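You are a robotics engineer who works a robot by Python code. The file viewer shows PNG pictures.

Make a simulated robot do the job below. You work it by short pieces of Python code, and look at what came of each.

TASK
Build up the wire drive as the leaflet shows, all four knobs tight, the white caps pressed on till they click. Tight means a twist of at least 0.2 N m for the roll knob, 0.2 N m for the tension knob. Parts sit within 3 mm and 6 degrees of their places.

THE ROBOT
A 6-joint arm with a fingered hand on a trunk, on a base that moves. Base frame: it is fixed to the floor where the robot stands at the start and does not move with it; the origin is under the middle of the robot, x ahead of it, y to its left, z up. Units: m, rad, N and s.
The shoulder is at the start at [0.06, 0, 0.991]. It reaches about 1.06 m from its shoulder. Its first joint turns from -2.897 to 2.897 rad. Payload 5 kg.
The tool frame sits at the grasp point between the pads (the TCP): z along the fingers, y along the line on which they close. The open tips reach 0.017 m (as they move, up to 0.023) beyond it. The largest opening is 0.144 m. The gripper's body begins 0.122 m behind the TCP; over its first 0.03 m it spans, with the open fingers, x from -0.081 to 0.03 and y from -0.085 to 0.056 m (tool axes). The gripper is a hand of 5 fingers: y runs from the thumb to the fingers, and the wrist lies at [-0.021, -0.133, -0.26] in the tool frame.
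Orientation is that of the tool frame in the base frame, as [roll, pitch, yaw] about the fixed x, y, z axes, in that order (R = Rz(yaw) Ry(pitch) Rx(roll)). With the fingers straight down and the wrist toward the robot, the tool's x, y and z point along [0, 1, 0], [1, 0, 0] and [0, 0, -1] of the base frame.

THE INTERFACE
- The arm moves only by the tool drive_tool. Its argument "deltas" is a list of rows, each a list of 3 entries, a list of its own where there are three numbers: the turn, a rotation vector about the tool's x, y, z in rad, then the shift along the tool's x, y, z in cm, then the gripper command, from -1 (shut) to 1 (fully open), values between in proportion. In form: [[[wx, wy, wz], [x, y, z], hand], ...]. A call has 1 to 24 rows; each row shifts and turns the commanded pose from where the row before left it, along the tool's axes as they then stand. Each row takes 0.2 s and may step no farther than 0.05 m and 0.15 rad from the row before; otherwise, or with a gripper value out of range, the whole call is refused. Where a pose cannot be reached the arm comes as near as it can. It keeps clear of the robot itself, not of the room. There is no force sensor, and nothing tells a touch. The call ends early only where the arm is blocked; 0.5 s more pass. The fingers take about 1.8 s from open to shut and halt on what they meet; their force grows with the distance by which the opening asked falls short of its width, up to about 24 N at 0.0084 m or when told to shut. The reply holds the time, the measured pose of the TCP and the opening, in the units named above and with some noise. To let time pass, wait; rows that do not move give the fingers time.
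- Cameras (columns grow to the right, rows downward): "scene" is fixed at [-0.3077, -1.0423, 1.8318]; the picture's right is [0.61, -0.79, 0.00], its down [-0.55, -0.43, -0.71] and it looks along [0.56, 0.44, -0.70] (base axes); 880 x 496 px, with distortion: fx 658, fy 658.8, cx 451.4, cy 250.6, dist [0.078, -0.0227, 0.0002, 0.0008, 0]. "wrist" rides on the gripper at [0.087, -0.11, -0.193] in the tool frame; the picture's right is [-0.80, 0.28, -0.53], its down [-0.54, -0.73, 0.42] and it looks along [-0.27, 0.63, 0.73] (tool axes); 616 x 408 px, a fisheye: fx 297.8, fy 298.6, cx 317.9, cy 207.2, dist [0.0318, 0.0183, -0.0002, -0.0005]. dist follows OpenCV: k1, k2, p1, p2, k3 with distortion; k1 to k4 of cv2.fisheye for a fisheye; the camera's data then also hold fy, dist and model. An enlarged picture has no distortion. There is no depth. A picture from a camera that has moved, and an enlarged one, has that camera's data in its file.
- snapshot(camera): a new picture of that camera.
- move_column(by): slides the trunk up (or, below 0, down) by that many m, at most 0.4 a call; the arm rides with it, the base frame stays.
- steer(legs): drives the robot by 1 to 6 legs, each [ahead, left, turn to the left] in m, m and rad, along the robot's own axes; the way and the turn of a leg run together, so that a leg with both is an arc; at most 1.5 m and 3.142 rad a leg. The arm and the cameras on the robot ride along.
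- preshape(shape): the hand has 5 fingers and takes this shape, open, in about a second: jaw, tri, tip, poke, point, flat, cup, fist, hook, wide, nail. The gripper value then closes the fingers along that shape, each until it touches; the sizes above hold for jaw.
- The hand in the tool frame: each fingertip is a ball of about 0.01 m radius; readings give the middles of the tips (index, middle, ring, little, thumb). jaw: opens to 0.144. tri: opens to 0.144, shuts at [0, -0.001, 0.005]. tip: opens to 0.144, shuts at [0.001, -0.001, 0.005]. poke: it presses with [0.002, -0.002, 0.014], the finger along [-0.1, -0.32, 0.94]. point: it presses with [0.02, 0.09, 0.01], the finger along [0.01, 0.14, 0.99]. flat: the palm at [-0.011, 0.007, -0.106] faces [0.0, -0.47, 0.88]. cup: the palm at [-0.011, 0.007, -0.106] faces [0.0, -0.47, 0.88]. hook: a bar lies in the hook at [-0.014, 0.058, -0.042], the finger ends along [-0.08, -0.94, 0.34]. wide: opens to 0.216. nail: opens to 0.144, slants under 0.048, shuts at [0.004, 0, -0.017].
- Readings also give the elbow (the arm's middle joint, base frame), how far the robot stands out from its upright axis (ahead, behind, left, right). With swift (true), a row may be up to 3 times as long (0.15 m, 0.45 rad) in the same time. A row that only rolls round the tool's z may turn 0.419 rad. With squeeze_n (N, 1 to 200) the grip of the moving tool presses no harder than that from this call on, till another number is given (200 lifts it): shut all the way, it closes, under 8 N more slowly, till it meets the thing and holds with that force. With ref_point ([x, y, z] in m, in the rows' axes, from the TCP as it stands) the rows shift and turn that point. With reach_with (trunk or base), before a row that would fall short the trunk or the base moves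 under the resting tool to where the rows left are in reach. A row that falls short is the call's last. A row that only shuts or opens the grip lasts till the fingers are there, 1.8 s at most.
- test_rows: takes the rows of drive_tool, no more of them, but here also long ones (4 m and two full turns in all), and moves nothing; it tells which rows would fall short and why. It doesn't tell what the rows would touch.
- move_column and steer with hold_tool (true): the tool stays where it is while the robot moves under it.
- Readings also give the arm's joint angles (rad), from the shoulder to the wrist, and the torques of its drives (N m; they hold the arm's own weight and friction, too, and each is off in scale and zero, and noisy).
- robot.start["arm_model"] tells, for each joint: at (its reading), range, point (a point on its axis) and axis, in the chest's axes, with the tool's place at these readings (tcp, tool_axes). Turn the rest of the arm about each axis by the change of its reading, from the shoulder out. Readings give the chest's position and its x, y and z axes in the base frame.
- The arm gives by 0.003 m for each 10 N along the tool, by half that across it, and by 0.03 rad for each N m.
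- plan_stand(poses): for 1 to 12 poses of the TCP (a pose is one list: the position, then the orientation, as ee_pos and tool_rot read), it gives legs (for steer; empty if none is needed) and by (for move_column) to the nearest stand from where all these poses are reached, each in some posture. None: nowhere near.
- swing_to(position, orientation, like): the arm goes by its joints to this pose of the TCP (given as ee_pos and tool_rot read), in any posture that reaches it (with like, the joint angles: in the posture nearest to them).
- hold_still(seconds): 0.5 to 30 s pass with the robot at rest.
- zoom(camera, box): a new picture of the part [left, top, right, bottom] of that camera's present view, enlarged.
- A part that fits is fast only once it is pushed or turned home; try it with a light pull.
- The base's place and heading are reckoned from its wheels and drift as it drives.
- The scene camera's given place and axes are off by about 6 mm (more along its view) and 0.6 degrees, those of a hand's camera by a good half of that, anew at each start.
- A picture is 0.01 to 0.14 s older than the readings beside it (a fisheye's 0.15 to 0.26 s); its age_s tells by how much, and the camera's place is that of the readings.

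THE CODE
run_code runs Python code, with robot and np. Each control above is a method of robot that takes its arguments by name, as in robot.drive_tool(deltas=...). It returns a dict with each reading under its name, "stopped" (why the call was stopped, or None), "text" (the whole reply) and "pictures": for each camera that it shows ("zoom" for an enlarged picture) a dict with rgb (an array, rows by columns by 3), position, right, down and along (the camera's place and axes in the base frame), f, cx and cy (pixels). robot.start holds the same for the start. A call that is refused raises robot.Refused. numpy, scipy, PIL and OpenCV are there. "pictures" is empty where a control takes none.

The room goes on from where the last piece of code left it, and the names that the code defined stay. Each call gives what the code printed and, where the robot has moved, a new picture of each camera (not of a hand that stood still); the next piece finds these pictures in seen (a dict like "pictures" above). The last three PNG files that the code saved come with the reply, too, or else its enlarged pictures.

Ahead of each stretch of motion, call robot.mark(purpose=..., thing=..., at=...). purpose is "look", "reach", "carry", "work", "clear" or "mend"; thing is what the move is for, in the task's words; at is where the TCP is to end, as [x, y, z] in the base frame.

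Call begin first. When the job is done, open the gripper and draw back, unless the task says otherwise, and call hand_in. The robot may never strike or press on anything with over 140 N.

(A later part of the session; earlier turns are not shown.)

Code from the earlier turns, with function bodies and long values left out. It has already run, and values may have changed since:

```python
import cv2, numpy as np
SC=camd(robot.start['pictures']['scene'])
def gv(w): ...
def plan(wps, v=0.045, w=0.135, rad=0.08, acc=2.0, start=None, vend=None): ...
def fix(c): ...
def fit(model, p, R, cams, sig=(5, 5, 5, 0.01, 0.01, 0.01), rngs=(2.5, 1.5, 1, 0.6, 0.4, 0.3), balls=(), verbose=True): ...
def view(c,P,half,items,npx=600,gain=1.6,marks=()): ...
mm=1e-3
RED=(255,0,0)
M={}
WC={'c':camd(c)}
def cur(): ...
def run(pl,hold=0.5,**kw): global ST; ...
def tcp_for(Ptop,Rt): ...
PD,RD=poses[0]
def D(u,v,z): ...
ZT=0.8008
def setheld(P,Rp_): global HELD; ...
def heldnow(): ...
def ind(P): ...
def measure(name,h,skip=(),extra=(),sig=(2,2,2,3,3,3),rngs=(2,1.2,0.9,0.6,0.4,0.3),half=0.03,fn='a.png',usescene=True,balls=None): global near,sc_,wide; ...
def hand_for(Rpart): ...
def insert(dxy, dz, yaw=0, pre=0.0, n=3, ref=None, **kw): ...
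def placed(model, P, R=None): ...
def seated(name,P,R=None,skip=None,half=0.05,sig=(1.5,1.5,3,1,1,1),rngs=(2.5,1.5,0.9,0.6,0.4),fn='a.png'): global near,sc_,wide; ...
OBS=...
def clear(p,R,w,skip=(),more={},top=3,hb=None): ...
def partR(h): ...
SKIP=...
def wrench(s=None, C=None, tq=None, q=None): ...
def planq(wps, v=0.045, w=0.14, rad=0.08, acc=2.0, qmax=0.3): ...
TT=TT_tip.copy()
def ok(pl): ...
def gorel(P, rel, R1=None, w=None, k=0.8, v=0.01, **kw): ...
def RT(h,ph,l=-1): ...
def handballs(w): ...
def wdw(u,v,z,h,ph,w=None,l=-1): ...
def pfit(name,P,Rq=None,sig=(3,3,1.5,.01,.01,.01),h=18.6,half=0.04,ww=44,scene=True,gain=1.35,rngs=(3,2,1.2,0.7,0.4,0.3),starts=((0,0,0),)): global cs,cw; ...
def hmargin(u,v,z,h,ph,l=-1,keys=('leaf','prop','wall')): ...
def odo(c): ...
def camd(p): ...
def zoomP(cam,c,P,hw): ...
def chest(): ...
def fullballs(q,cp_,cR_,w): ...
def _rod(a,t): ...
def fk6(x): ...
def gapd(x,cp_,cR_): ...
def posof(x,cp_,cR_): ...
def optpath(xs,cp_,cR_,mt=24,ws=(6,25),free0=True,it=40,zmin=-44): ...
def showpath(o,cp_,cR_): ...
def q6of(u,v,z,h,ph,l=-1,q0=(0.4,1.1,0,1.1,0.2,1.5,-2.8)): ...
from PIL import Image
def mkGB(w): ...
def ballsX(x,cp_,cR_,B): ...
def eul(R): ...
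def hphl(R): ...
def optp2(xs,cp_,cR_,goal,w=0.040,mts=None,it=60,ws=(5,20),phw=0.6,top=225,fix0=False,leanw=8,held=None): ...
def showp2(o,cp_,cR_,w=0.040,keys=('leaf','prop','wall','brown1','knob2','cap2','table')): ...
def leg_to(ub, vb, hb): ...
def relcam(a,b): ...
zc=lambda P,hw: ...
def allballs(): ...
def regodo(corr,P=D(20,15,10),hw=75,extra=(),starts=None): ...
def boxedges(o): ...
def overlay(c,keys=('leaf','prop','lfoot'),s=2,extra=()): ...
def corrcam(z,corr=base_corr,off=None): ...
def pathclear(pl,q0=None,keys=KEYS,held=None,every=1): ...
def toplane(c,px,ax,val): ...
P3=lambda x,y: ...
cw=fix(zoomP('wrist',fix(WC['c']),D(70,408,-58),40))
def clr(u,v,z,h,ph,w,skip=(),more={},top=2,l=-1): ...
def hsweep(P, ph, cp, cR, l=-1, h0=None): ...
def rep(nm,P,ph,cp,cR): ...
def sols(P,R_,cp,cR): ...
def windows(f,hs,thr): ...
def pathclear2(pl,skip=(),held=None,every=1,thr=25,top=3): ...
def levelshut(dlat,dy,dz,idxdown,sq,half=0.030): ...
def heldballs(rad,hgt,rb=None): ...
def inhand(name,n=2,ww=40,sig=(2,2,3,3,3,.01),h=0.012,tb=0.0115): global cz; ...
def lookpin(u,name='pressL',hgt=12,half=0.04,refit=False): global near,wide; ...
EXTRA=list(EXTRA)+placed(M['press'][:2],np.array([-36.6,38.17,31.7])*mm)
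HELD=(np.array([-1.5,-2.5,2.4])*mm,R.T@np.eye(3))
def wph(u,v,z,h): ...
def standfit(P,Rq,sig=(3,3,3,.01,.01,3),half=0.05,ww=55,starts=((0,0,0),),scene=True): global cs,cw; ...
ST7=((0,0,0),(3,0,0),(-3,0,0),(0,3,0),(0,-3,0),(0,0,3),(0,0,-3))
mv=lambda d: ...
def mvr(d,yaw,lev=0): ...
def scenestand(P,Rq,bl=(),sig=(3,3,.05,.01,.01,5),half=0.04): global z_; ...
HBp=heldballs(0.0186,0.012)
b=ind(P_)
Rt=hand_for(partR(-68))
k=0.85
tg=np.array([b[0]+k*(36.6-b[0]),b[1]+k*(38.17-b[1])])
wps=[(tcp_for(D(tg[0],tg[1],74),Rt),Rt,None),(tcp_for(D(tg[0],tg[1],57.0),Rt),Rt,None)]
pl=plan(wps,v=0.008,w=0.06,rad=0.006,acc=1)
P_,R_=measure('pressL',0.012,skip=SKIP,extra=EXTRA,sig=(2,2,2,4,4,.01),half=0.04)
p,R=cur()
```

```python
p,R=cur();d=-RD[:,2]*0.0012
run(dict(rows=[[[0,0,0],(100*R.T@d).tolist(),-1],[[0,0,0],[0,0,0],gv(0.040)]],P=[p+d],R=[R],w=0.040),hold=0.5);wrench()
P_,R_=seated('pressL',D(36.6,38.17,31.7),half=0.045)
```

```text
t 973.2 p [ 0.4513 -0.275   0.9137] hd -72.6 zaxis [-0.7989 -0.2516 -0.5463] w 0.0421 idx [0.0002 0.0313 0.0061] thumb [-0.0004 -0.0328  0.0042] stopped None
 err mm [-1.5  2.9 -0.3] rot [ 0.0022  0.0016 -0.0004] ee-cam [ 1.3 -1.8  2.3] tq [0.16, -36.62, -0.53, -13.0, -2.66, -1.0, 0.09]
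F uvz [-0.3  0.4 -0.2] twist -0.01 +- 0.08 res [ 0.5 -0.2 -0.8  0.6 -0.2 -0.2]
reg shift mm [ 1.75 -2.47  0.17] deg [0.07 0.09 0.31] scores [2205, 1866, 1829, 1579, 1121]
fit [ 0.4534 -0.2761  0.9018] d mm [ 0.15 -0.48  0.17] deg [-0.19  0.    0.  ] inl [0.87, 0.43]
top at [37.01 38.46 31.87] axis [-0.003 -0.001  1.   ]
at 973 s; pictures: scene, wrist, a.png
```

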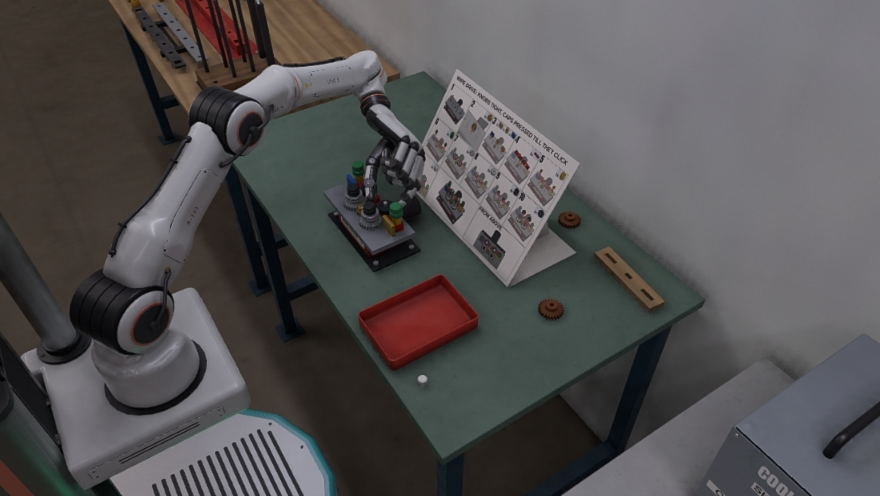

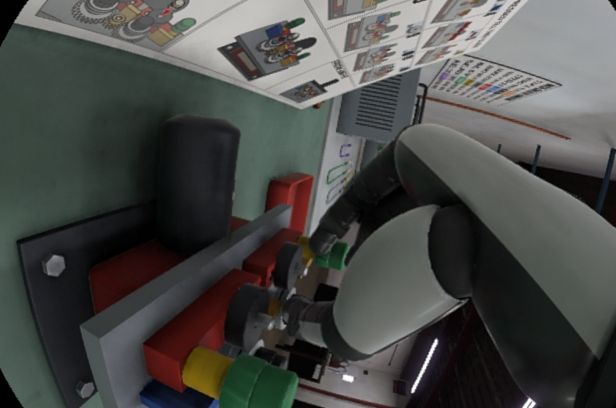

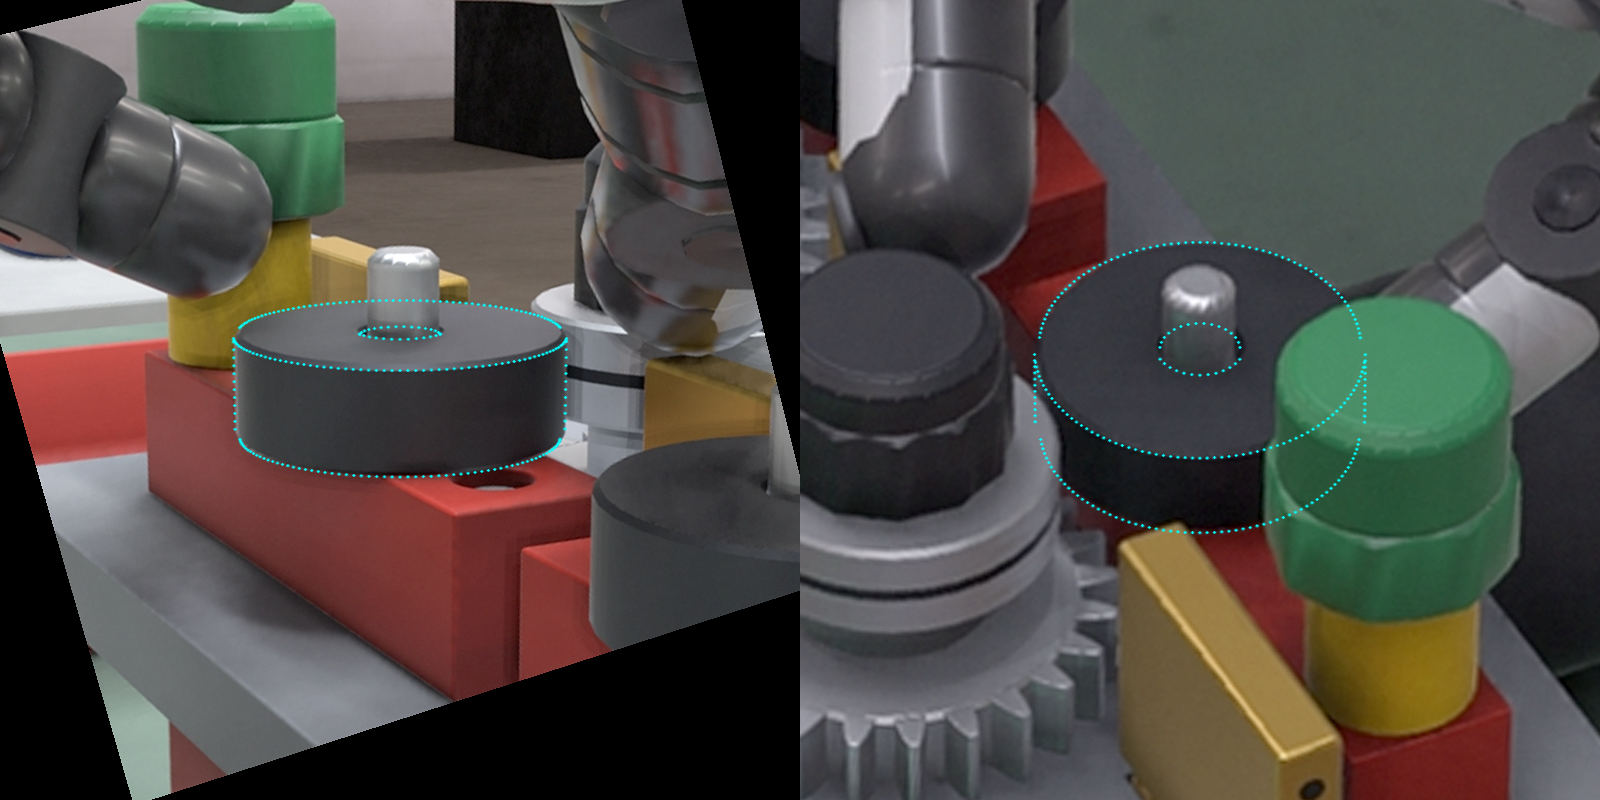

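```python
OBS['prR']=('c',36.8,38.3,18.55,19.7,31.8);ALLK=[k for k in OBS if k not in('knob2','rL','rR','tL','tR','press2','press1')]
EXTRA=list(EXTRA)+placed(M['press'][:2],np.array([37.0,38.4,31.8])*mm)
print(M['cap'])
P0=np.array([0.2062,-0.5834,ZT+0.0151]);c_=fix(zoomP('scene',fix(SC),P0,73))
Pc,_=fit(M['cap'],P0,np.eye(3),[c_],sig=(3,3,.05,.01,.01,.01),rngs=(2,1.2,0.8,0.5));print(ind(Pc))
Image.fromarray(np.hstack([view(c_,Pc-[0,0,0.007],0.02,it,700,gain=1.3) for it in ([],[(M['cap'],Pc,np.eye(3),RED)])])).save('a.png')
p,R=cur();cu,cv=ind(Pc)[:2]
wps=[(p+RD@np.array([-2,2,14])*mm,R,0.036),(p+RD@np.array([-3,3,48])*mm,R,None),wdw(170,-5,95,-92,28,w=0.032),wdw(360,-85,45,-120,4),wdw(cu-3,cv,-5,-125,0),wdw(cu-3,cv,-28,-125,0)]
pl=planq(wps,v=0.04,w=0.13,rad=0.025);q=pathclear2(pl);print(ok(pl))
```

```text
[('c', 0.0083, -0.0013000000000000002, 'back'), ('c', 0.007, 0, 'front'), ('s', 0.0088, -0.0025, -0.0055), ('c', 0.00885, -0.0060999999999999995, 'front'), ('s', 0.009000000000000001, -0.007, -0.014), ('c', 0.009000000000000001, -0.0148, 'front')]
fit [ 0.2063 -0.5833  0.8159] d mm [ 0.1   0.08 -0.  ] deg [ 0. -0. -0.] inl [0.62]
[406.3652 -99.8186 -53.5498]
0 [39. 36. 50.] [-72.  57.   0.] [-0.48  0.9   1.01 -1.92  2.6  -0.04] dq0.03  kR:3inai bkR:6thum slR:9inai
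1 [38. 37. 79.] [-72.  57.   0.] [-0.48  0.88  0.97 -2.02  2.69 -0.16] dq0.12  kR:8inai bkR:23thum
2 [57. 32. 90.] [-76.  53.  -1.] [-0.45  0.79  1.06 -1.9   2.59 -0.  ] dq0.16  kR:14idx
3 [84. 23. 91.] [-81.  47.  -2.] [-0.4   0.68  1.2  -1.73  2.43  0.24] dq0.24  kR:18idx
4 [112.  14.  92.] [-85.  41.  -2.] [-0.35  0.58  1.32 -1.59  2.29  0.44] dq0.20  kR:25thum
5 [139.   5.  93.] [-88.  35.  -2.] [-0.29  0.48  1.43 -1.47  2.15  0.61] dq0.17  
6 [169.  -5.  93.] [-92.  29.  -1.] [-0.23  0.38  1.54 -1.37  2.02  0.76] dq0.15  
7 [202. -19.  86.] [-97.  24.  -2.] [-0.16  0.3   1.65 -1.31  1.91  0.9 ] dq0.14  
8 [237. -33.  77.] [-102.   20.   -2.] [-0.09  0.24  1.74 -1.26  1.81  1.03] dq0.13  
9 [271. -48.  68.] [-107.   15.   -3.] [-0.01  0.19  1.83 -1.22  1.71  1.16] dq0.12  
10 [305. -62.  59.] [-112.   11.   -2.] [ 0.07  0.14  1.9  -1.18  1.61  1.27] dq0.11  
11 [340. -77.  50.] [-117.    6.   -2.] [ 0.16  0.1   1.97 -1.15  1.51  1.37] dq0.10  
12 [367. -87.  35.] [-121.    3.   -1.] [ 0.23  0.09  2.02 -1.13  1.41  1.47] dq0.10  
13 [392. -96.   7.] [-124.    1.   -1.] [ 0.29  0.11  2.07 -1.12  1.3   1.58] dq0.12  
14 [ 403. -100.  -18.] [-125.    0.   -1.] [ 0.31  0.14  2.1  -1.13  1.22  1.67] dq0.09  tray:21tnai
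15 [ 403. -100.  -28.] [-125.    0.   -1.] [ 0.31  0.16  2.11 -1.13  1.2   1.7 ] dq0.03  tray:15tnai cap1:20idx
rows 16 ikerr 0.0000 maxdq 0.24 sv 0.042 q4 0.97..2.11 q [ 0.31  0.16  0.    2.11 -1.13  1.2   1.7 ] leaf ('kn1', np.float64(0.097))
every row is in reach
True
at 973 s; pictures: scene, wrist, a.png
```

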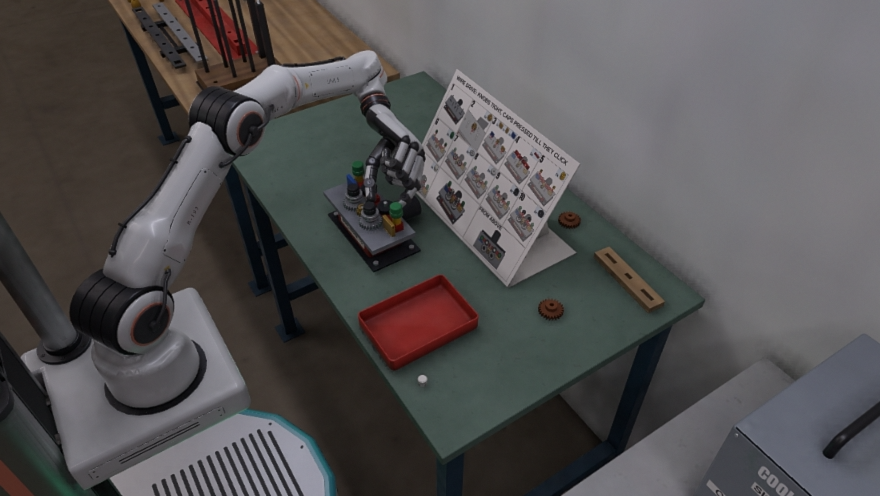

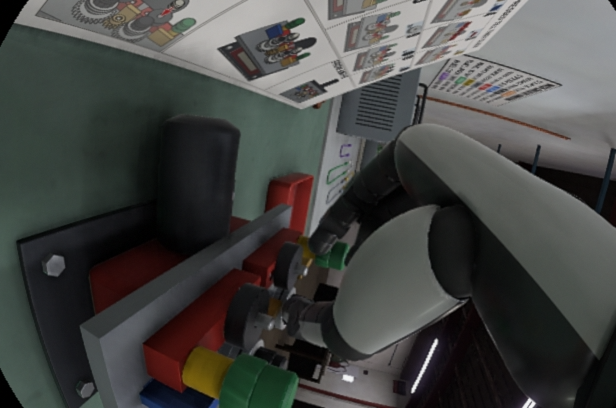

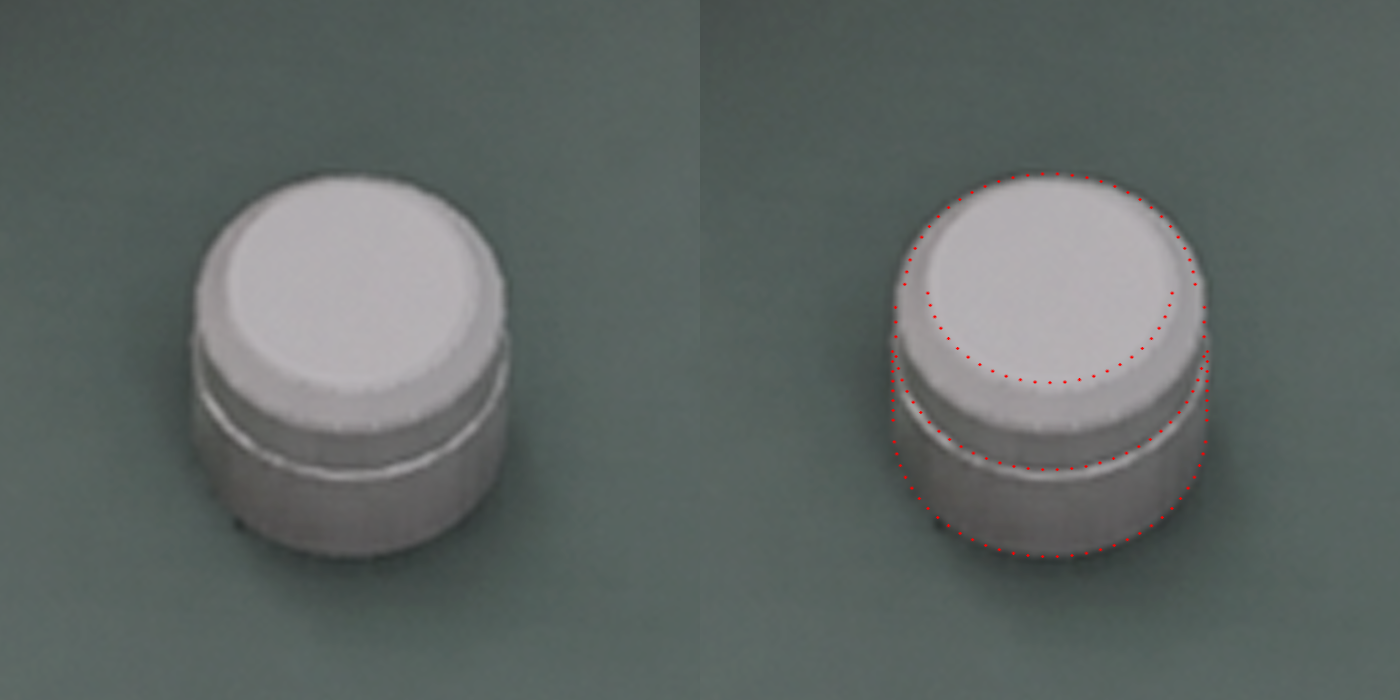

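```python
TH='first white cap';robot.mark(purpose='reach',thing=TH,at=list(map(float,Pc)))
run(pl,hold=0.5)
ST9=ST7+((5,0,0),(-5,0,0),(0,5,0),(0,-5,0))
Pk,_=pfit('cap',Pc,np.eye(3),sig=(4,4,1.0,.01,.01,.01),h=15.1,half=0.04,ww=50,starts=ST9,gain=1.2);print((Pk-Pc)*1e3)
```

```text
t 978.0 p [ 0.2046 -0.5786  0.8491] hd -125.1 zaxis [-0.0063 -0.0178 -0.9998] w 0.0331 idx [0.0005 0.0273 0.0064] thumb [-0.0004 -0.0277  0.0054] stopped None
 err mm [-1.6  2.3  2.8] rot [-0.0035 -0.0038 -0.0023] ee-cam [-1.1 -0.9  1.8] tq [-0.22, -20.32, -0.51, -13.05, -1.97, 0.24, -0.02]
[101, 101, 101, 101, 30, 96, 93, 37, 40, 101, 14] [ 0.2063 -0.5801  0.8158] rel [  1.54   1.16 -28.44] axis [0. 0. 1.]
tip heights [42.4, 42.4] in hand [ 2.09 -0.35 33.26] [ 0.0051  0.0181 -0.9998]
[ 0.0259  3.2443 -0.0659]
at 978 s; pictures: scene, wrist, a.png
```

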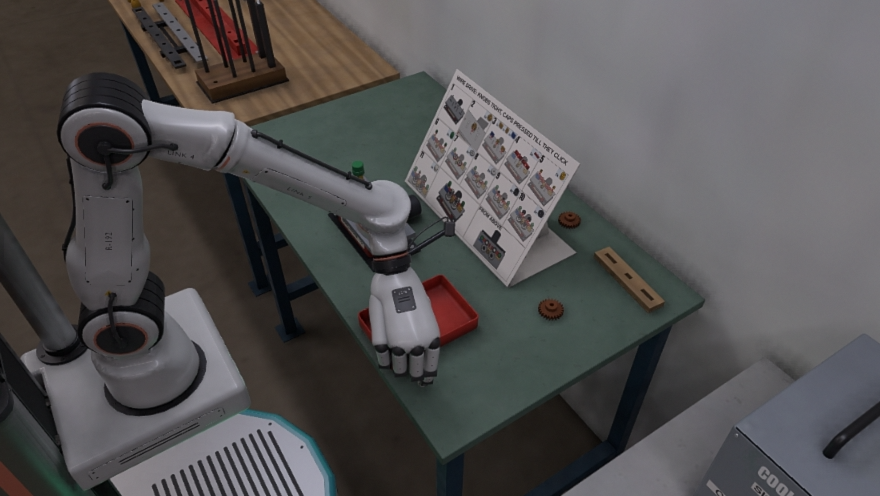

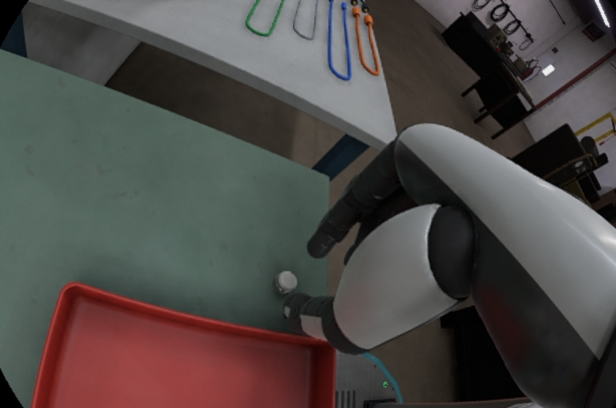

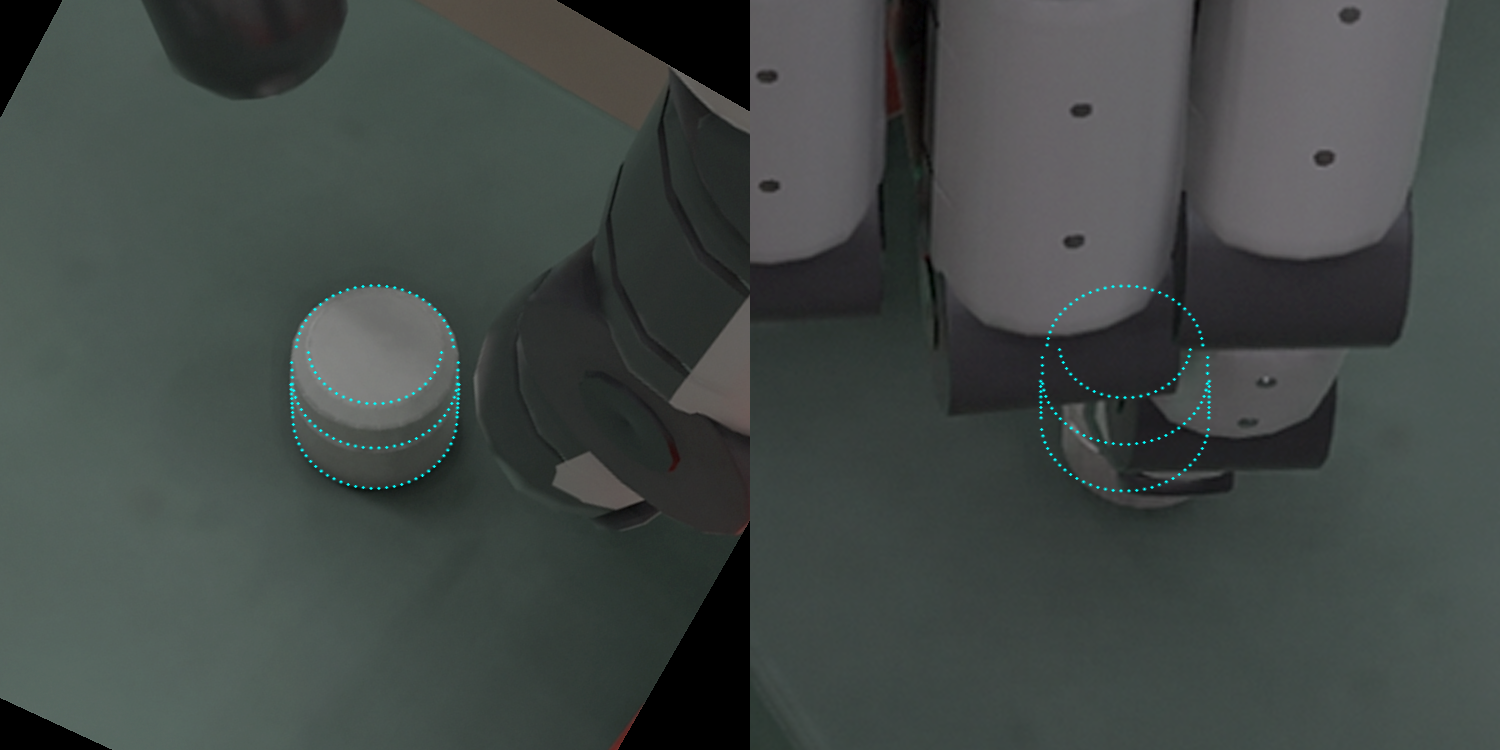

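```python
gorel(Pk,(-0.8,-1.5,2.6),RT(-125,0),w=0.028,k=0.85,v=0.011);wrench()
Pk,_=pfit('cap',Pk,np.eye(3),sig=(2,2,1.0,.01,.01,.01),h=15.1,half=0.035,ww=46,starts=ST7,gain=1.2,scene=False)
```

```text
t 979.7 p [ 0.2039 -0.5808  0.8181] hd -125.2 zaxis [-0.0083 -0.0117 -0.9999] w 0.0281 idx [0.0014 0.0241 0.0067] thumb [ 0.0003 -0.025   0.004 ] stopped None
 err mm [-1.1  0.8  0. ] rot [ 0.0026 -0.0018 -0.0033] ee-cam [ 0.2 -1.6  0.1] tq [-0.9, -19.43, -0.48, -10.7, -1.47, 0.37, -0.13]
F uvz [1.5 0.  2.8] twist -0.07 +- 0.04 res [-0.9  1.2  0.2 -0.7  0.5  0.3]
[89, 33, 88, 90, 90, 92, 72] [ 0.2066 -0.5795  0.8186] rel [ 0.79 -1.62  5.29] axis [ 0. -0.  1.]
tip heights [8.3, 10.3] in hand [ 1.49 -2.55 -0.51] [-0.      0.0143 -0.9999]
at 980 s; pictures: scene, wrist, a.png
```

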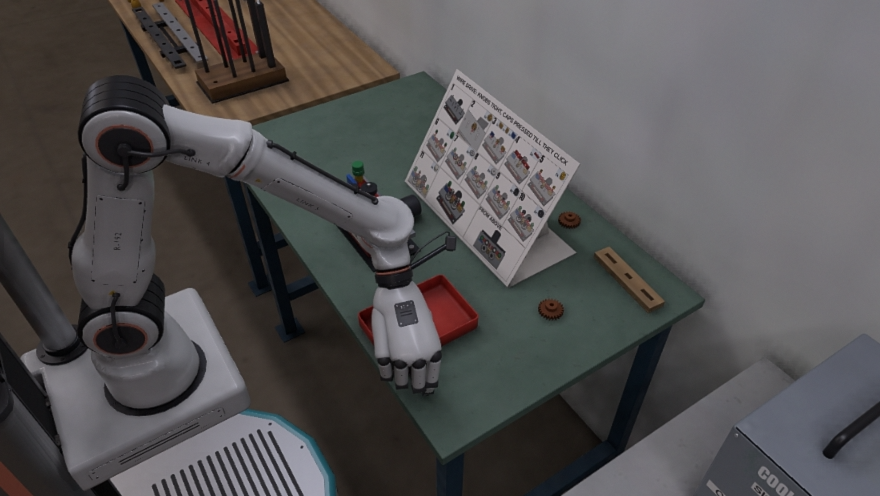

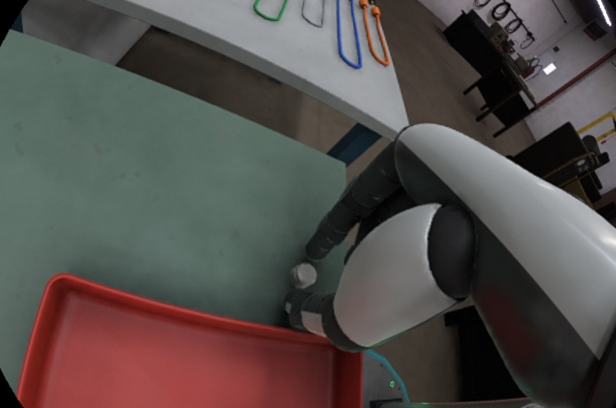

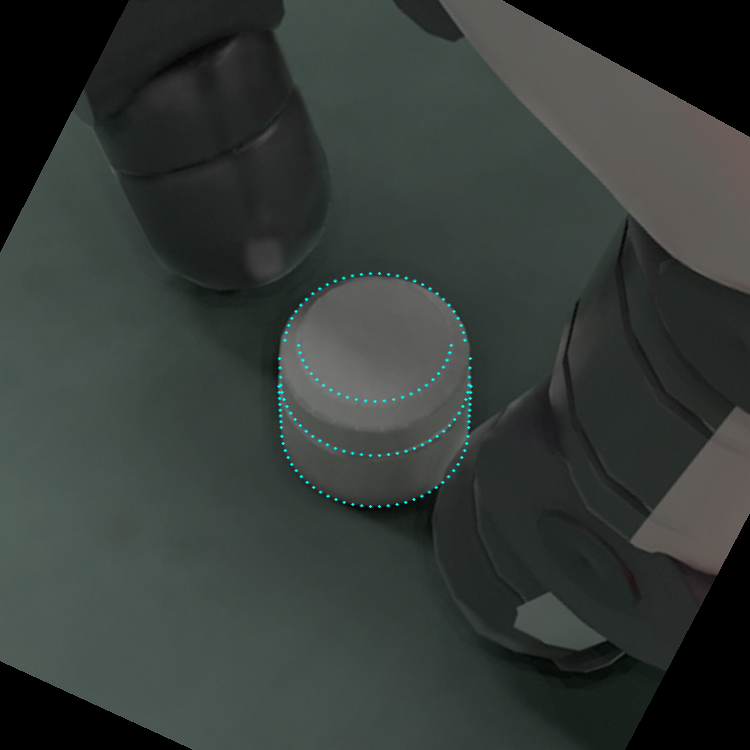

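```python
levelshut(0.6,0.7,-0.7,0,10);wrench()
d_=Pk-cw['position'];d_/=np.linalg.norm(d_);Pk=Pk+d_*1.7*mm
Pk,Rk=pfit('cap',Pk,np.eye(3),sig=(1,1,0.3,2,2,.01),h=15.1,half=0.03,ww=46,starts=ST7,gain=1.3,scene=False);setheld(Pk,Rk);cw0=cw
robot.mark(purpose='carry',thing=TH,at=list(map(float,D(36.6,38.17,47))))
p,R=cur();run(plan([(p+[0,0,0.022],R,None)],v=0.008,acc=1.5),hold=0.5)
P_,R_=heldnow();Pk,Rk=pfit('cap',P_,R_,sig=(1,1,1,3,3,.01),h=15.1,half=0.03,ww=46,starts=((0,0,0),(0,0,-1.5),(0,0,1.5)),gain=1.3,scene=False);setheld(Pk,Rk)
```

```text
t 980.8 p [ 0.205  -0.5812  0.8184] hd -124.9 zaxis [-0.0051 -0.0145 -0.9999] w 0.0073 idx [0.0008 0.0149 0.0074] thumb [ 0.0007 -0.0211  0.0056] stopped None
 err mm [1.  0.5 1. ] rot [-0.0028 -0.0031  0.0044] ee-cam [-0.6 -1.4  0.4] tq [0.44, -19.35, -0.7, -10.23, -1.56, 0.44, -0.11]
F uvz [-0.7  0.6  4.9] twist -0.04 +- 0.04 res [ 0.5 -0.3 -0.4  0.5 -0.2 -0.2]
[57, 55, 28, 59, 16, 21, 58] [ 0.2082 -0.578   0.8171] rel [ 0.14 -3.51  3.48] axis [-0.008  0.008  1.   ]
tip heights [9.2, 10.6] in hand [ 0.86 -4.46  1.27] [-0.0067  0.0125 -0.9999]
t 982.6 p [ 0.2065 -0.5813  0.8384] hd -125.1 zaxis [-0.0077 -0.0134 -0.9999] w 0.0102 idx [0.0006 0.0137 0.0058] thumb [ 0.     -0.0188  0.0037] stopped None
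 err mm [ 1.5 -0.1 -2. ] rot [ 0.001   0.0026 -0.0021] ee-cam [-0.5 -2.1 -1.5] tq [0.12, -20.48, -0.6, -12.32, -2.02, 0.31, 0.02]
[60, 58, 60] [ 0.2096 -0.5786  0.8371] rel [ 0.23 -3.1   3.56] axis [-0.001 -0.006  1.   ]
tip heights [10.9, 12.3] in hand [ 0.93 -4.04  1.19] [ 0.0039  0.0207 -0.9998]
at 983 s; pictures: scene, wrist, a.png
```

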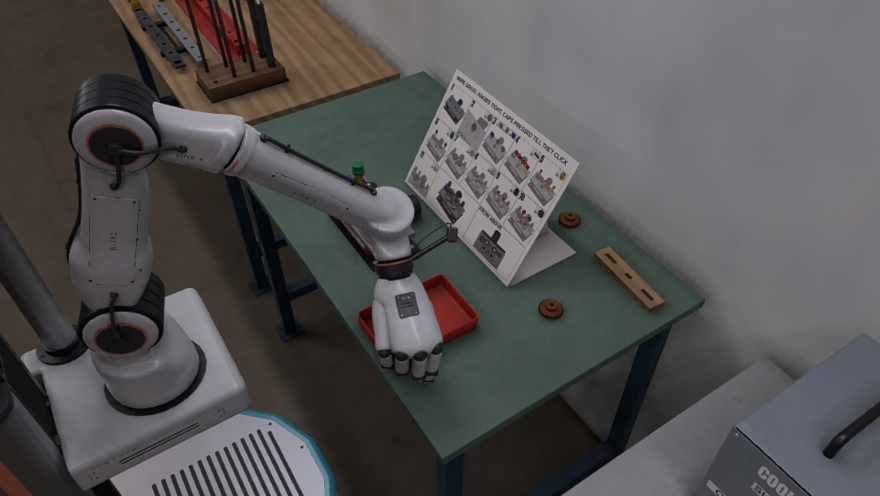

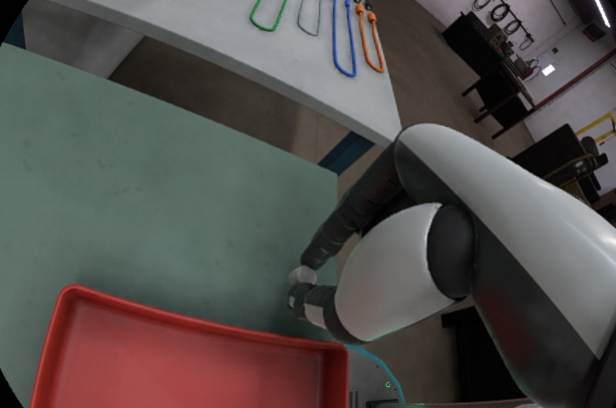

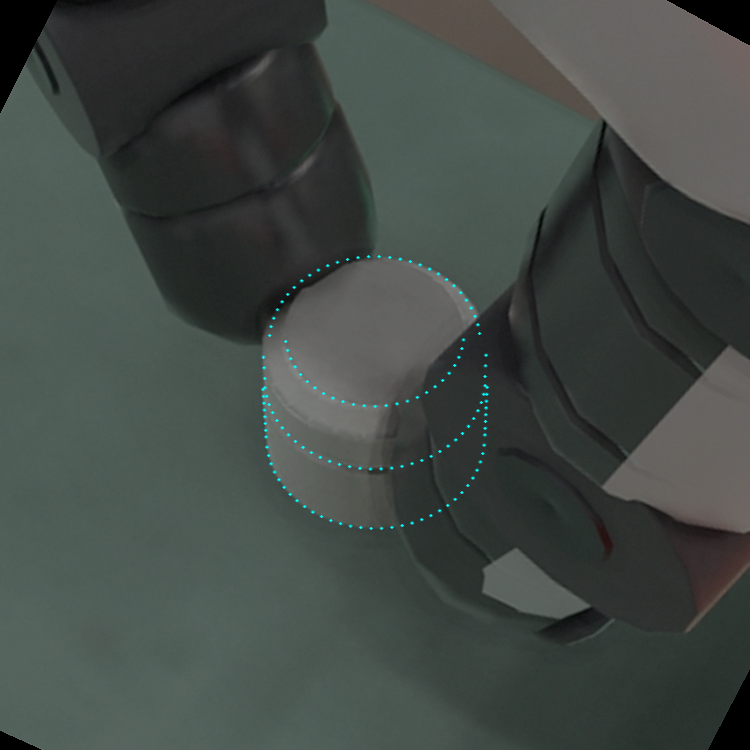

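View /workdir/runs/start0/leaf.png

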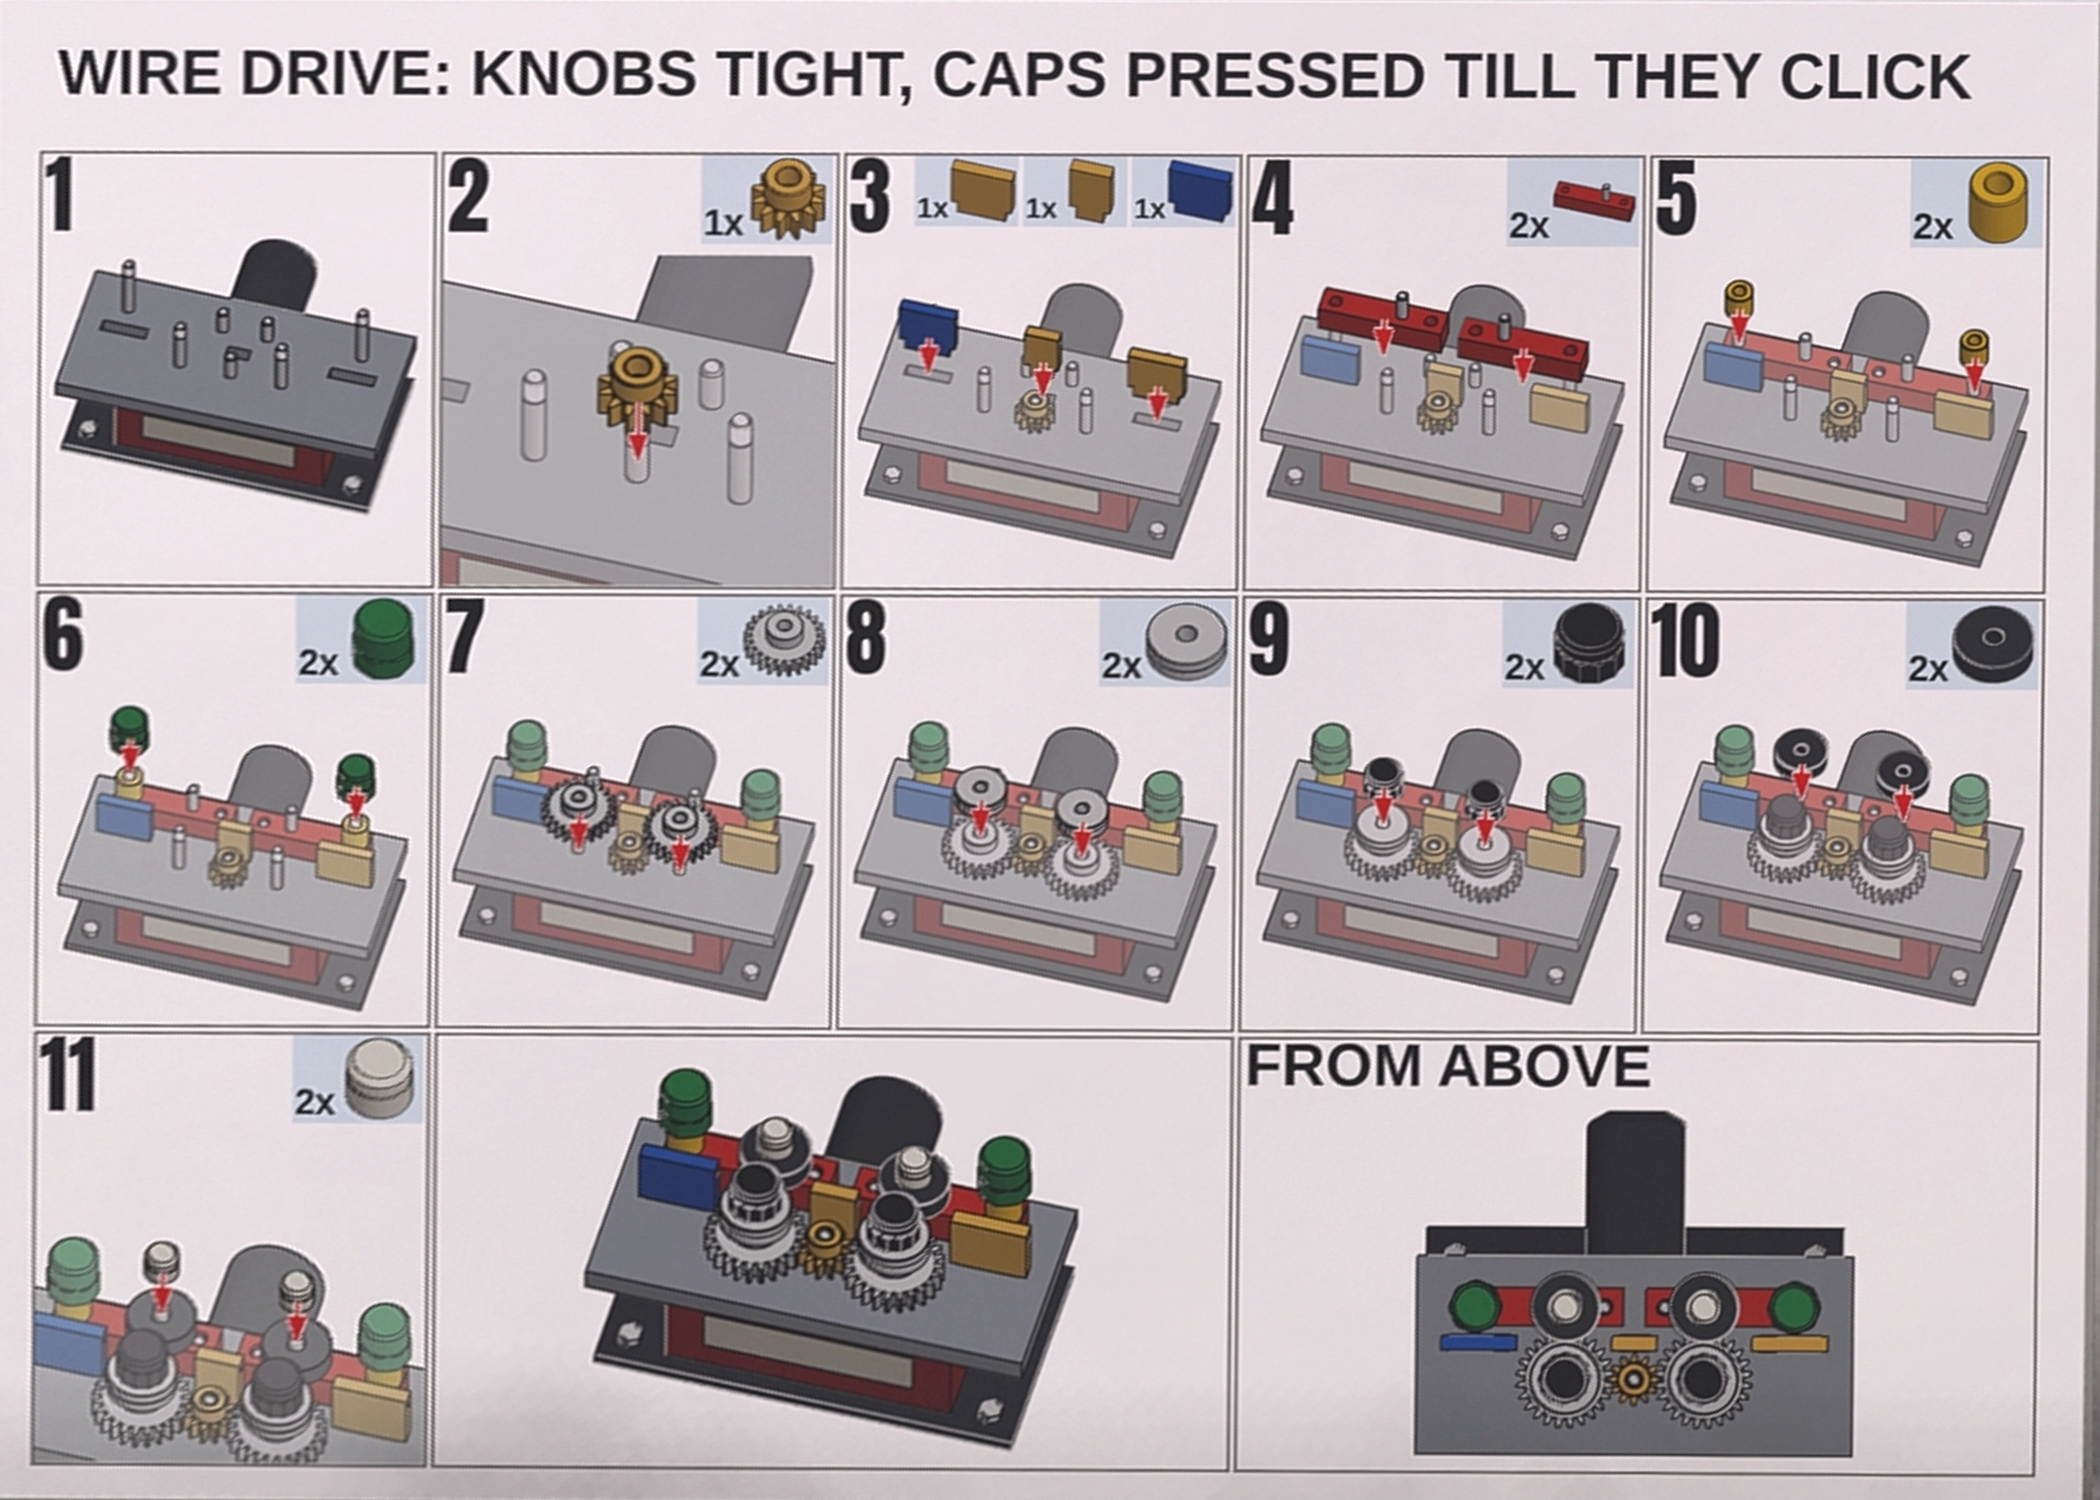

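```python
P_,R_=heldnow();print(ind(P_),hphl(cur()[1]))
WC['c']=camd(robot.snapshot(camera='wrist')['pictures']['wrist'])
cw=fix(zoomP('wrist',fix(WC['c']),P_,44));cs=fix(zoomP('scene',fix(SC),P_,73))
Image.fromarray(np.vstack([np.hstack([view(c_,P_-[0,0,0.006],0.04,[],700,gain=1.3) for c_ in (cw,cs)]),np.hstack([view(c_,P_-[0,0,0.006],0.04,[(M['cap'],P_,R_,RED)],700,gain=1.3) for c_ in (cw,cs)])])).save('a.png')
print(TT)
```

```text
[400.7684 -98.2531 -32.3152] [-125.0574   -0.0809   -0.8846]
[ 0.0007 -0.001   0.0048]
at 983 s; pictures: a.png
```

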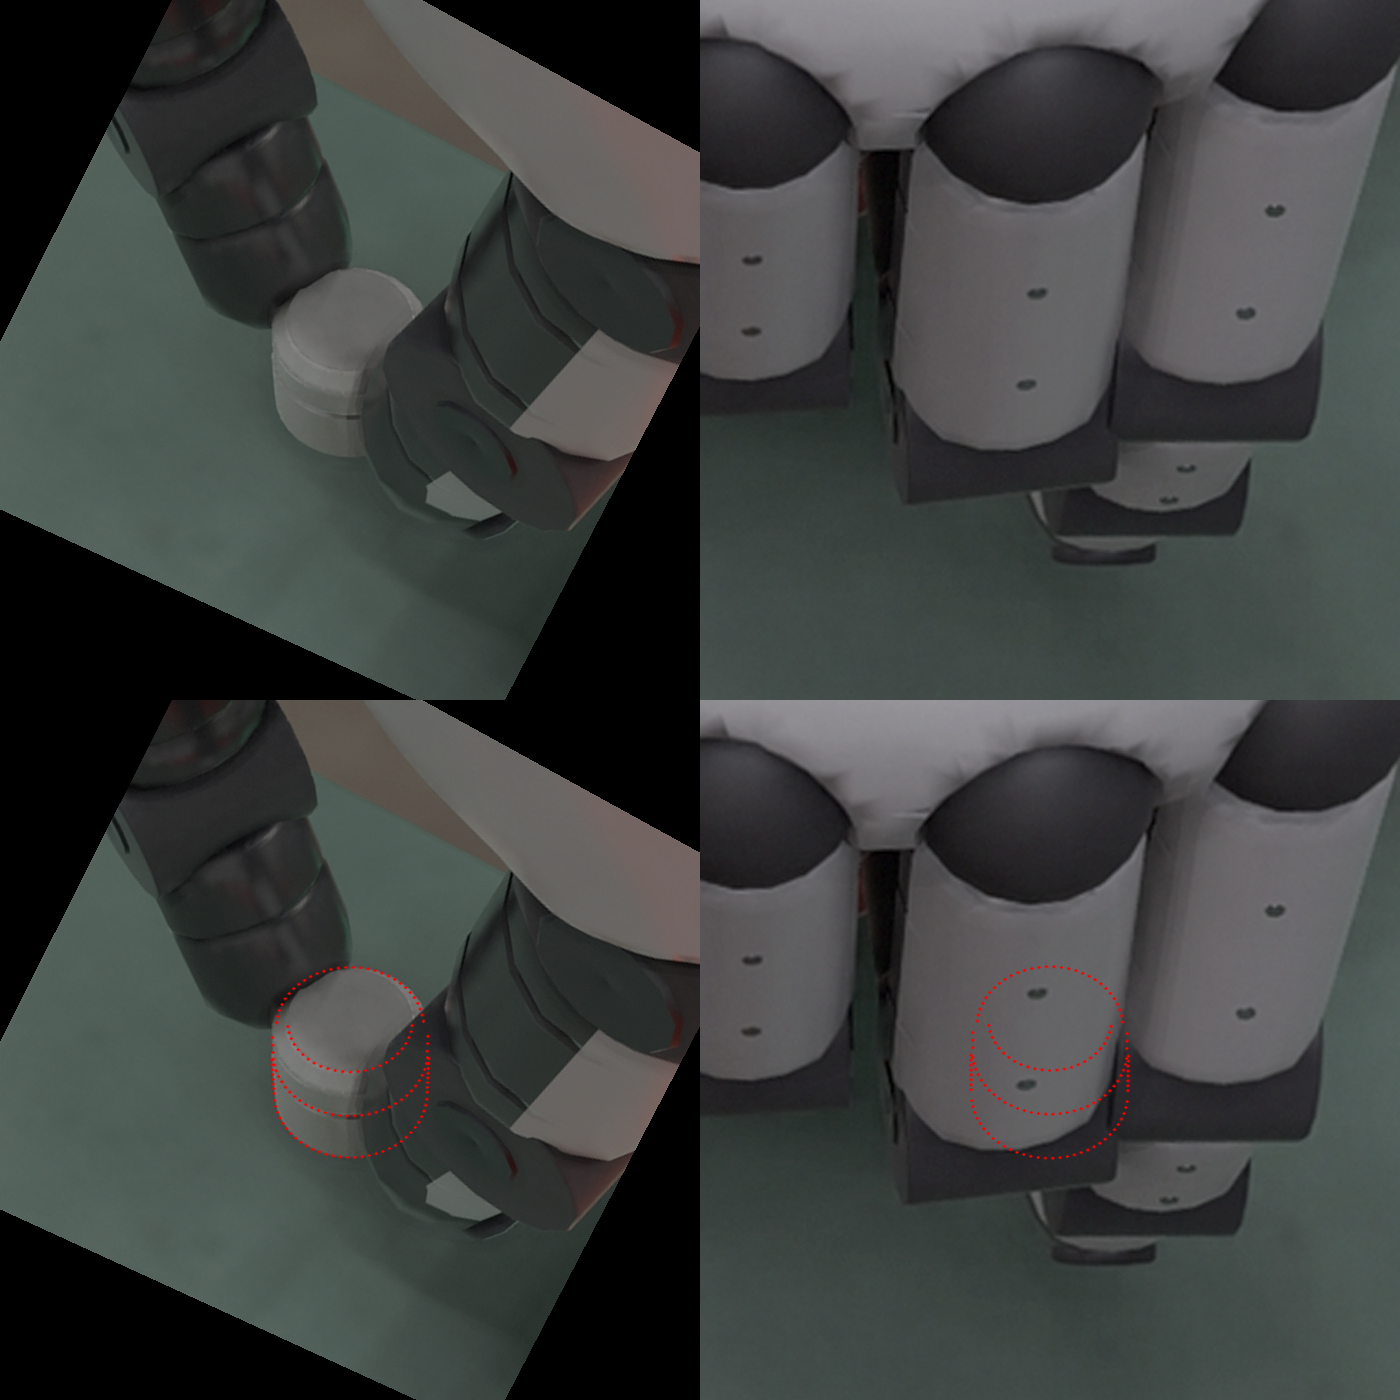

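```python
for h in (-60,-64,-68,-72,-76,-80):
    p_,R_,_=wph(36.7,38.25,46.9,h)
    print(h,hphl(R_).round(1),clear(p_,R_,0.0125,skip=('cap1','apR','press1','press2','prR'),top=3),clear(p_,R_,0.028,skip=('cap1','apR','press1','press2','prR'),top=2))
hb=np.array([np.r_[HELD[0]-HELD[1][:,2]*0.0075,0.0115]])
pl=planq([wph(398,-95,35,-122),wph(300,-55,105,-105),wph(120,10,118,-78),wph(36.7,38.25,105,-70),wph(36.7,38.25,82,-70)],v=0.04,w=0.11,rad=0.05,acc=2.5)
ok(pl);pathclear2(pl,skip=('cap1',),held=(0.0125,hb),thr=40)
```

```text
-60 [-60.   -0.2  -1. ] [(3.2, 'thumb', 'bkR'), (6.1, 'thumb', 'roR'), (11.2, 'tnail', 'gM')] [(1.1, 'thumb', 'bkR'), (4.0, 'thumb', 'roR')]
-64 [-64.   -0.2  -1. ] [(4.3, 'thumb', 'bkR'), (6.6, 'thumb', 'roR'), (10.3, 'idx', 'kR')] [(2.8, 'thumb', 'bkR'), (4.8, 'thumb', 'roR')]
-68 [-68.   -0.2  -1. ] [(5.5, 'thumb', 'bkR'), (7.2, 'thumb', 'roR'), (8.0, 'idx', 'kR')] [(4.5, 'thumb', 'bkR'), (4.5, 'tnail', 'gM')]
-72 [-72.   -0.2  -1. ] [(5.8, 'idx', 'kR'), (6.6, 'thumb', 'bkR'), (7.8, 'thumb', 'roR')] [(3.6, 'tnail', 'gM'), (5.1, 'idx', 'kR')]
-76 [-76.   -0.2  -1. ] [(3.6, 'idx', 'kR'), (7.8, 'thumb', 'bkR'), (8.4, 'thumb', 'roR')] [(2.5, 'idx', 'kR'), (2.9, 'tnail', 'gM')]
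-80 [-80.   -0.2  -1. ] [(1.5, 'idx', 'kR'), (8.6, 'tnail', 'gM'), (9.0, 'thumb', 'bkR')] [(-0.2, 'idx', 'kR'), (2.8, 'tnail', 'gM')]
rows 15 ikerr 0.0000 maxdq 0.09 sv 0.117 q4 1.86..2.10 q [-0.41  0.12  0.    1.87 -1.09  1.28  1.29] leaf ('tip', np.float64(0.164))
every row is in reach
0 [403. -99. -28.] [-125.   -0.   -1.] [ 0.31  0.16  2.1  -1.13  1.2   1.7 ] dq0.03  tray:22tnai table:26held
1 [402. -98.  -5.] [-124.   -0.   -1.] [ 0.31  0.12  2.09 -1.13  1.24  1.63] dq0.07  tray:35tnai
2 [391. -92.  31.] [-122.   -0.   -1.] [ 0.28  0.07  2.05 -1.12  1.32  1.53] dq0.09  
3 [366. -81.  56.] [-116.   -0.   -1.] [ 0.22  0.01  2.05 -1.12  1.34  1.45] dq0.09  
4 [336. -69.  78.] [-111.   -0.   -1.] [ 0.15 -0.03  2.04 -1.12  1.37  1.38] dq0.07  
5 [303. -56.  95.] [-106.   -0.   -1.] [ 0.08 -0.05  2.02 -1.12  1.4   1.33] dq0.07  
6 [269. -43. 103.] [-100.   -0.   -1.] [ 0.01 -0.07  2.01 -1.11  1.4   1.29] dq0.07  
7 [233. -29. 107.] [-94.  -0.  -1.] [-0.07 -0.06  2.   -1.11  1.39  1.28] dq0.08  
8 [196. -16. 109.] [-89.  -0.  -1.] [-0.14 -0.05  1.98 -1.11  1.38  1.26] dq0.07  
9 [159.  -2. 112.] [-83.  -0.  -1.] [-0.21 -0.04  1.96 -1.1   1.36  1.24] dq0.07  
10 [126.  10. 112.] [-78.  -0.  -1.] [-0.27 -0.02  1.94 -1.09  1.33  1.21] dq0.06  
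11 [ 89.  23. 109.] [-75.  -0.  -1.] [-0.33  0.03  1.89 -1.09  1.34  1.22] dq0.06  kR:28held
12 [ 53.  35. 101.] [-71.  -0.  -1.] [-0.39  0.07  1.86 -1.09  1.31  1.23] dq0.06  kR:25inai
13 [39. 40. 86.] [-70.  -0.  -1.] [-0.41  0.11  1.86 -1.09  1.29  1.27] dq0.04  kR:19idx bkR:29held apR:30held
14 [39. 40. 78.] [-70.  -0.  -1.] [-0.41  0.12  1.87 -1.09  1.28  1.29] dq0.02  kR:14idx apR:22held bkR:22tnai
at 983 s; pictures: scene, wrist
```

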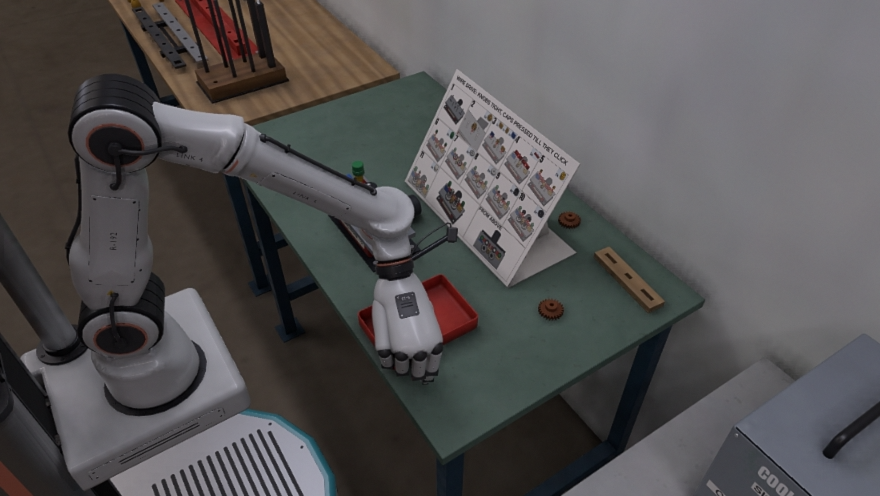

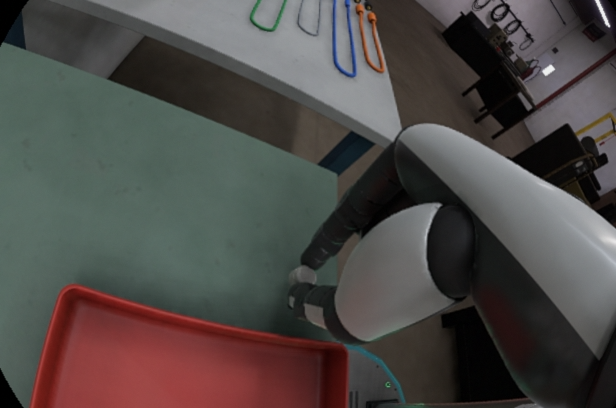

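```python
robot.mark(purpose='carry',thing='first white cap',at=[float(x) for x in wph(36.7,38.25,46.9,-69)[0]])
pl=planq([wph(398,-95,35,-122),wph(300,-55,105,-105),wph(120,10,118,-78),wph(36.7,38.25,105,-69),wph(36.7,38.25,82,-69)],v=0.036,w=0.10,rad=0.05,acc=3)
if ok(pl):
    run(pl)
    P_,R_=measure('cap',0.0151,skip=SKIP,extra=EXTRA,sig=(1.5,1.5,1.5,3,3,.01),half=0.05,usescene=False)
    wrench()
```

```text
rows 17 ikerr 0.0000 maxdq 0.08 sv 0.117 q4 1.86..2.10 q [-0.41  0.11  0.    1.88 -1.09  1.26  1.28] leaf ('tip', np.float64(0.163))
every row is in reach
t 987.7 p [ 0.4522 -0.2772  0.9538] hd -68.9 zaxis [ 0.0106 -0.0132 -0.9999] w 0.0095 idx [0.0006 0.0137 0.0058] thumb [ 0.0014 -0.0199  0.0056] stopped None
 err mm [-1.8  2.7  0.5] rot [ 0.0018 -0.0011  0.002 ] ee-cam [-1.3 -2.9  0.7] tq [-0.1, -21.62, -0.23, -15.58, -2.29, -0.6, 0.0]
reg shift mm [ 3.   -3.04 -2.45] deg [0.04 0.39 0.16] scores [2448, 1763, 1548, 1518, 1400]
fit [ 0.4553 -0.2757  0.9498] d mm [ 0.62  0.49 -0.27] deg [ 0.24 -0.02 -0.  ] inl [0.45]
top [35.95 39.97 79.84] bottom [35.88 39.86 64.74] rel [-0.3  3.5  3.3] axis [0.005 0.007 1.   ] yaw 164.5
F uvz [ 0.1 -0.1 -0.1] twist -0.00 +- 0.04 res [ 0.1  1.  -0.8  0.1  0.2 -0.2]
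at 988 s; pictures: scene, wrist, a.png
```

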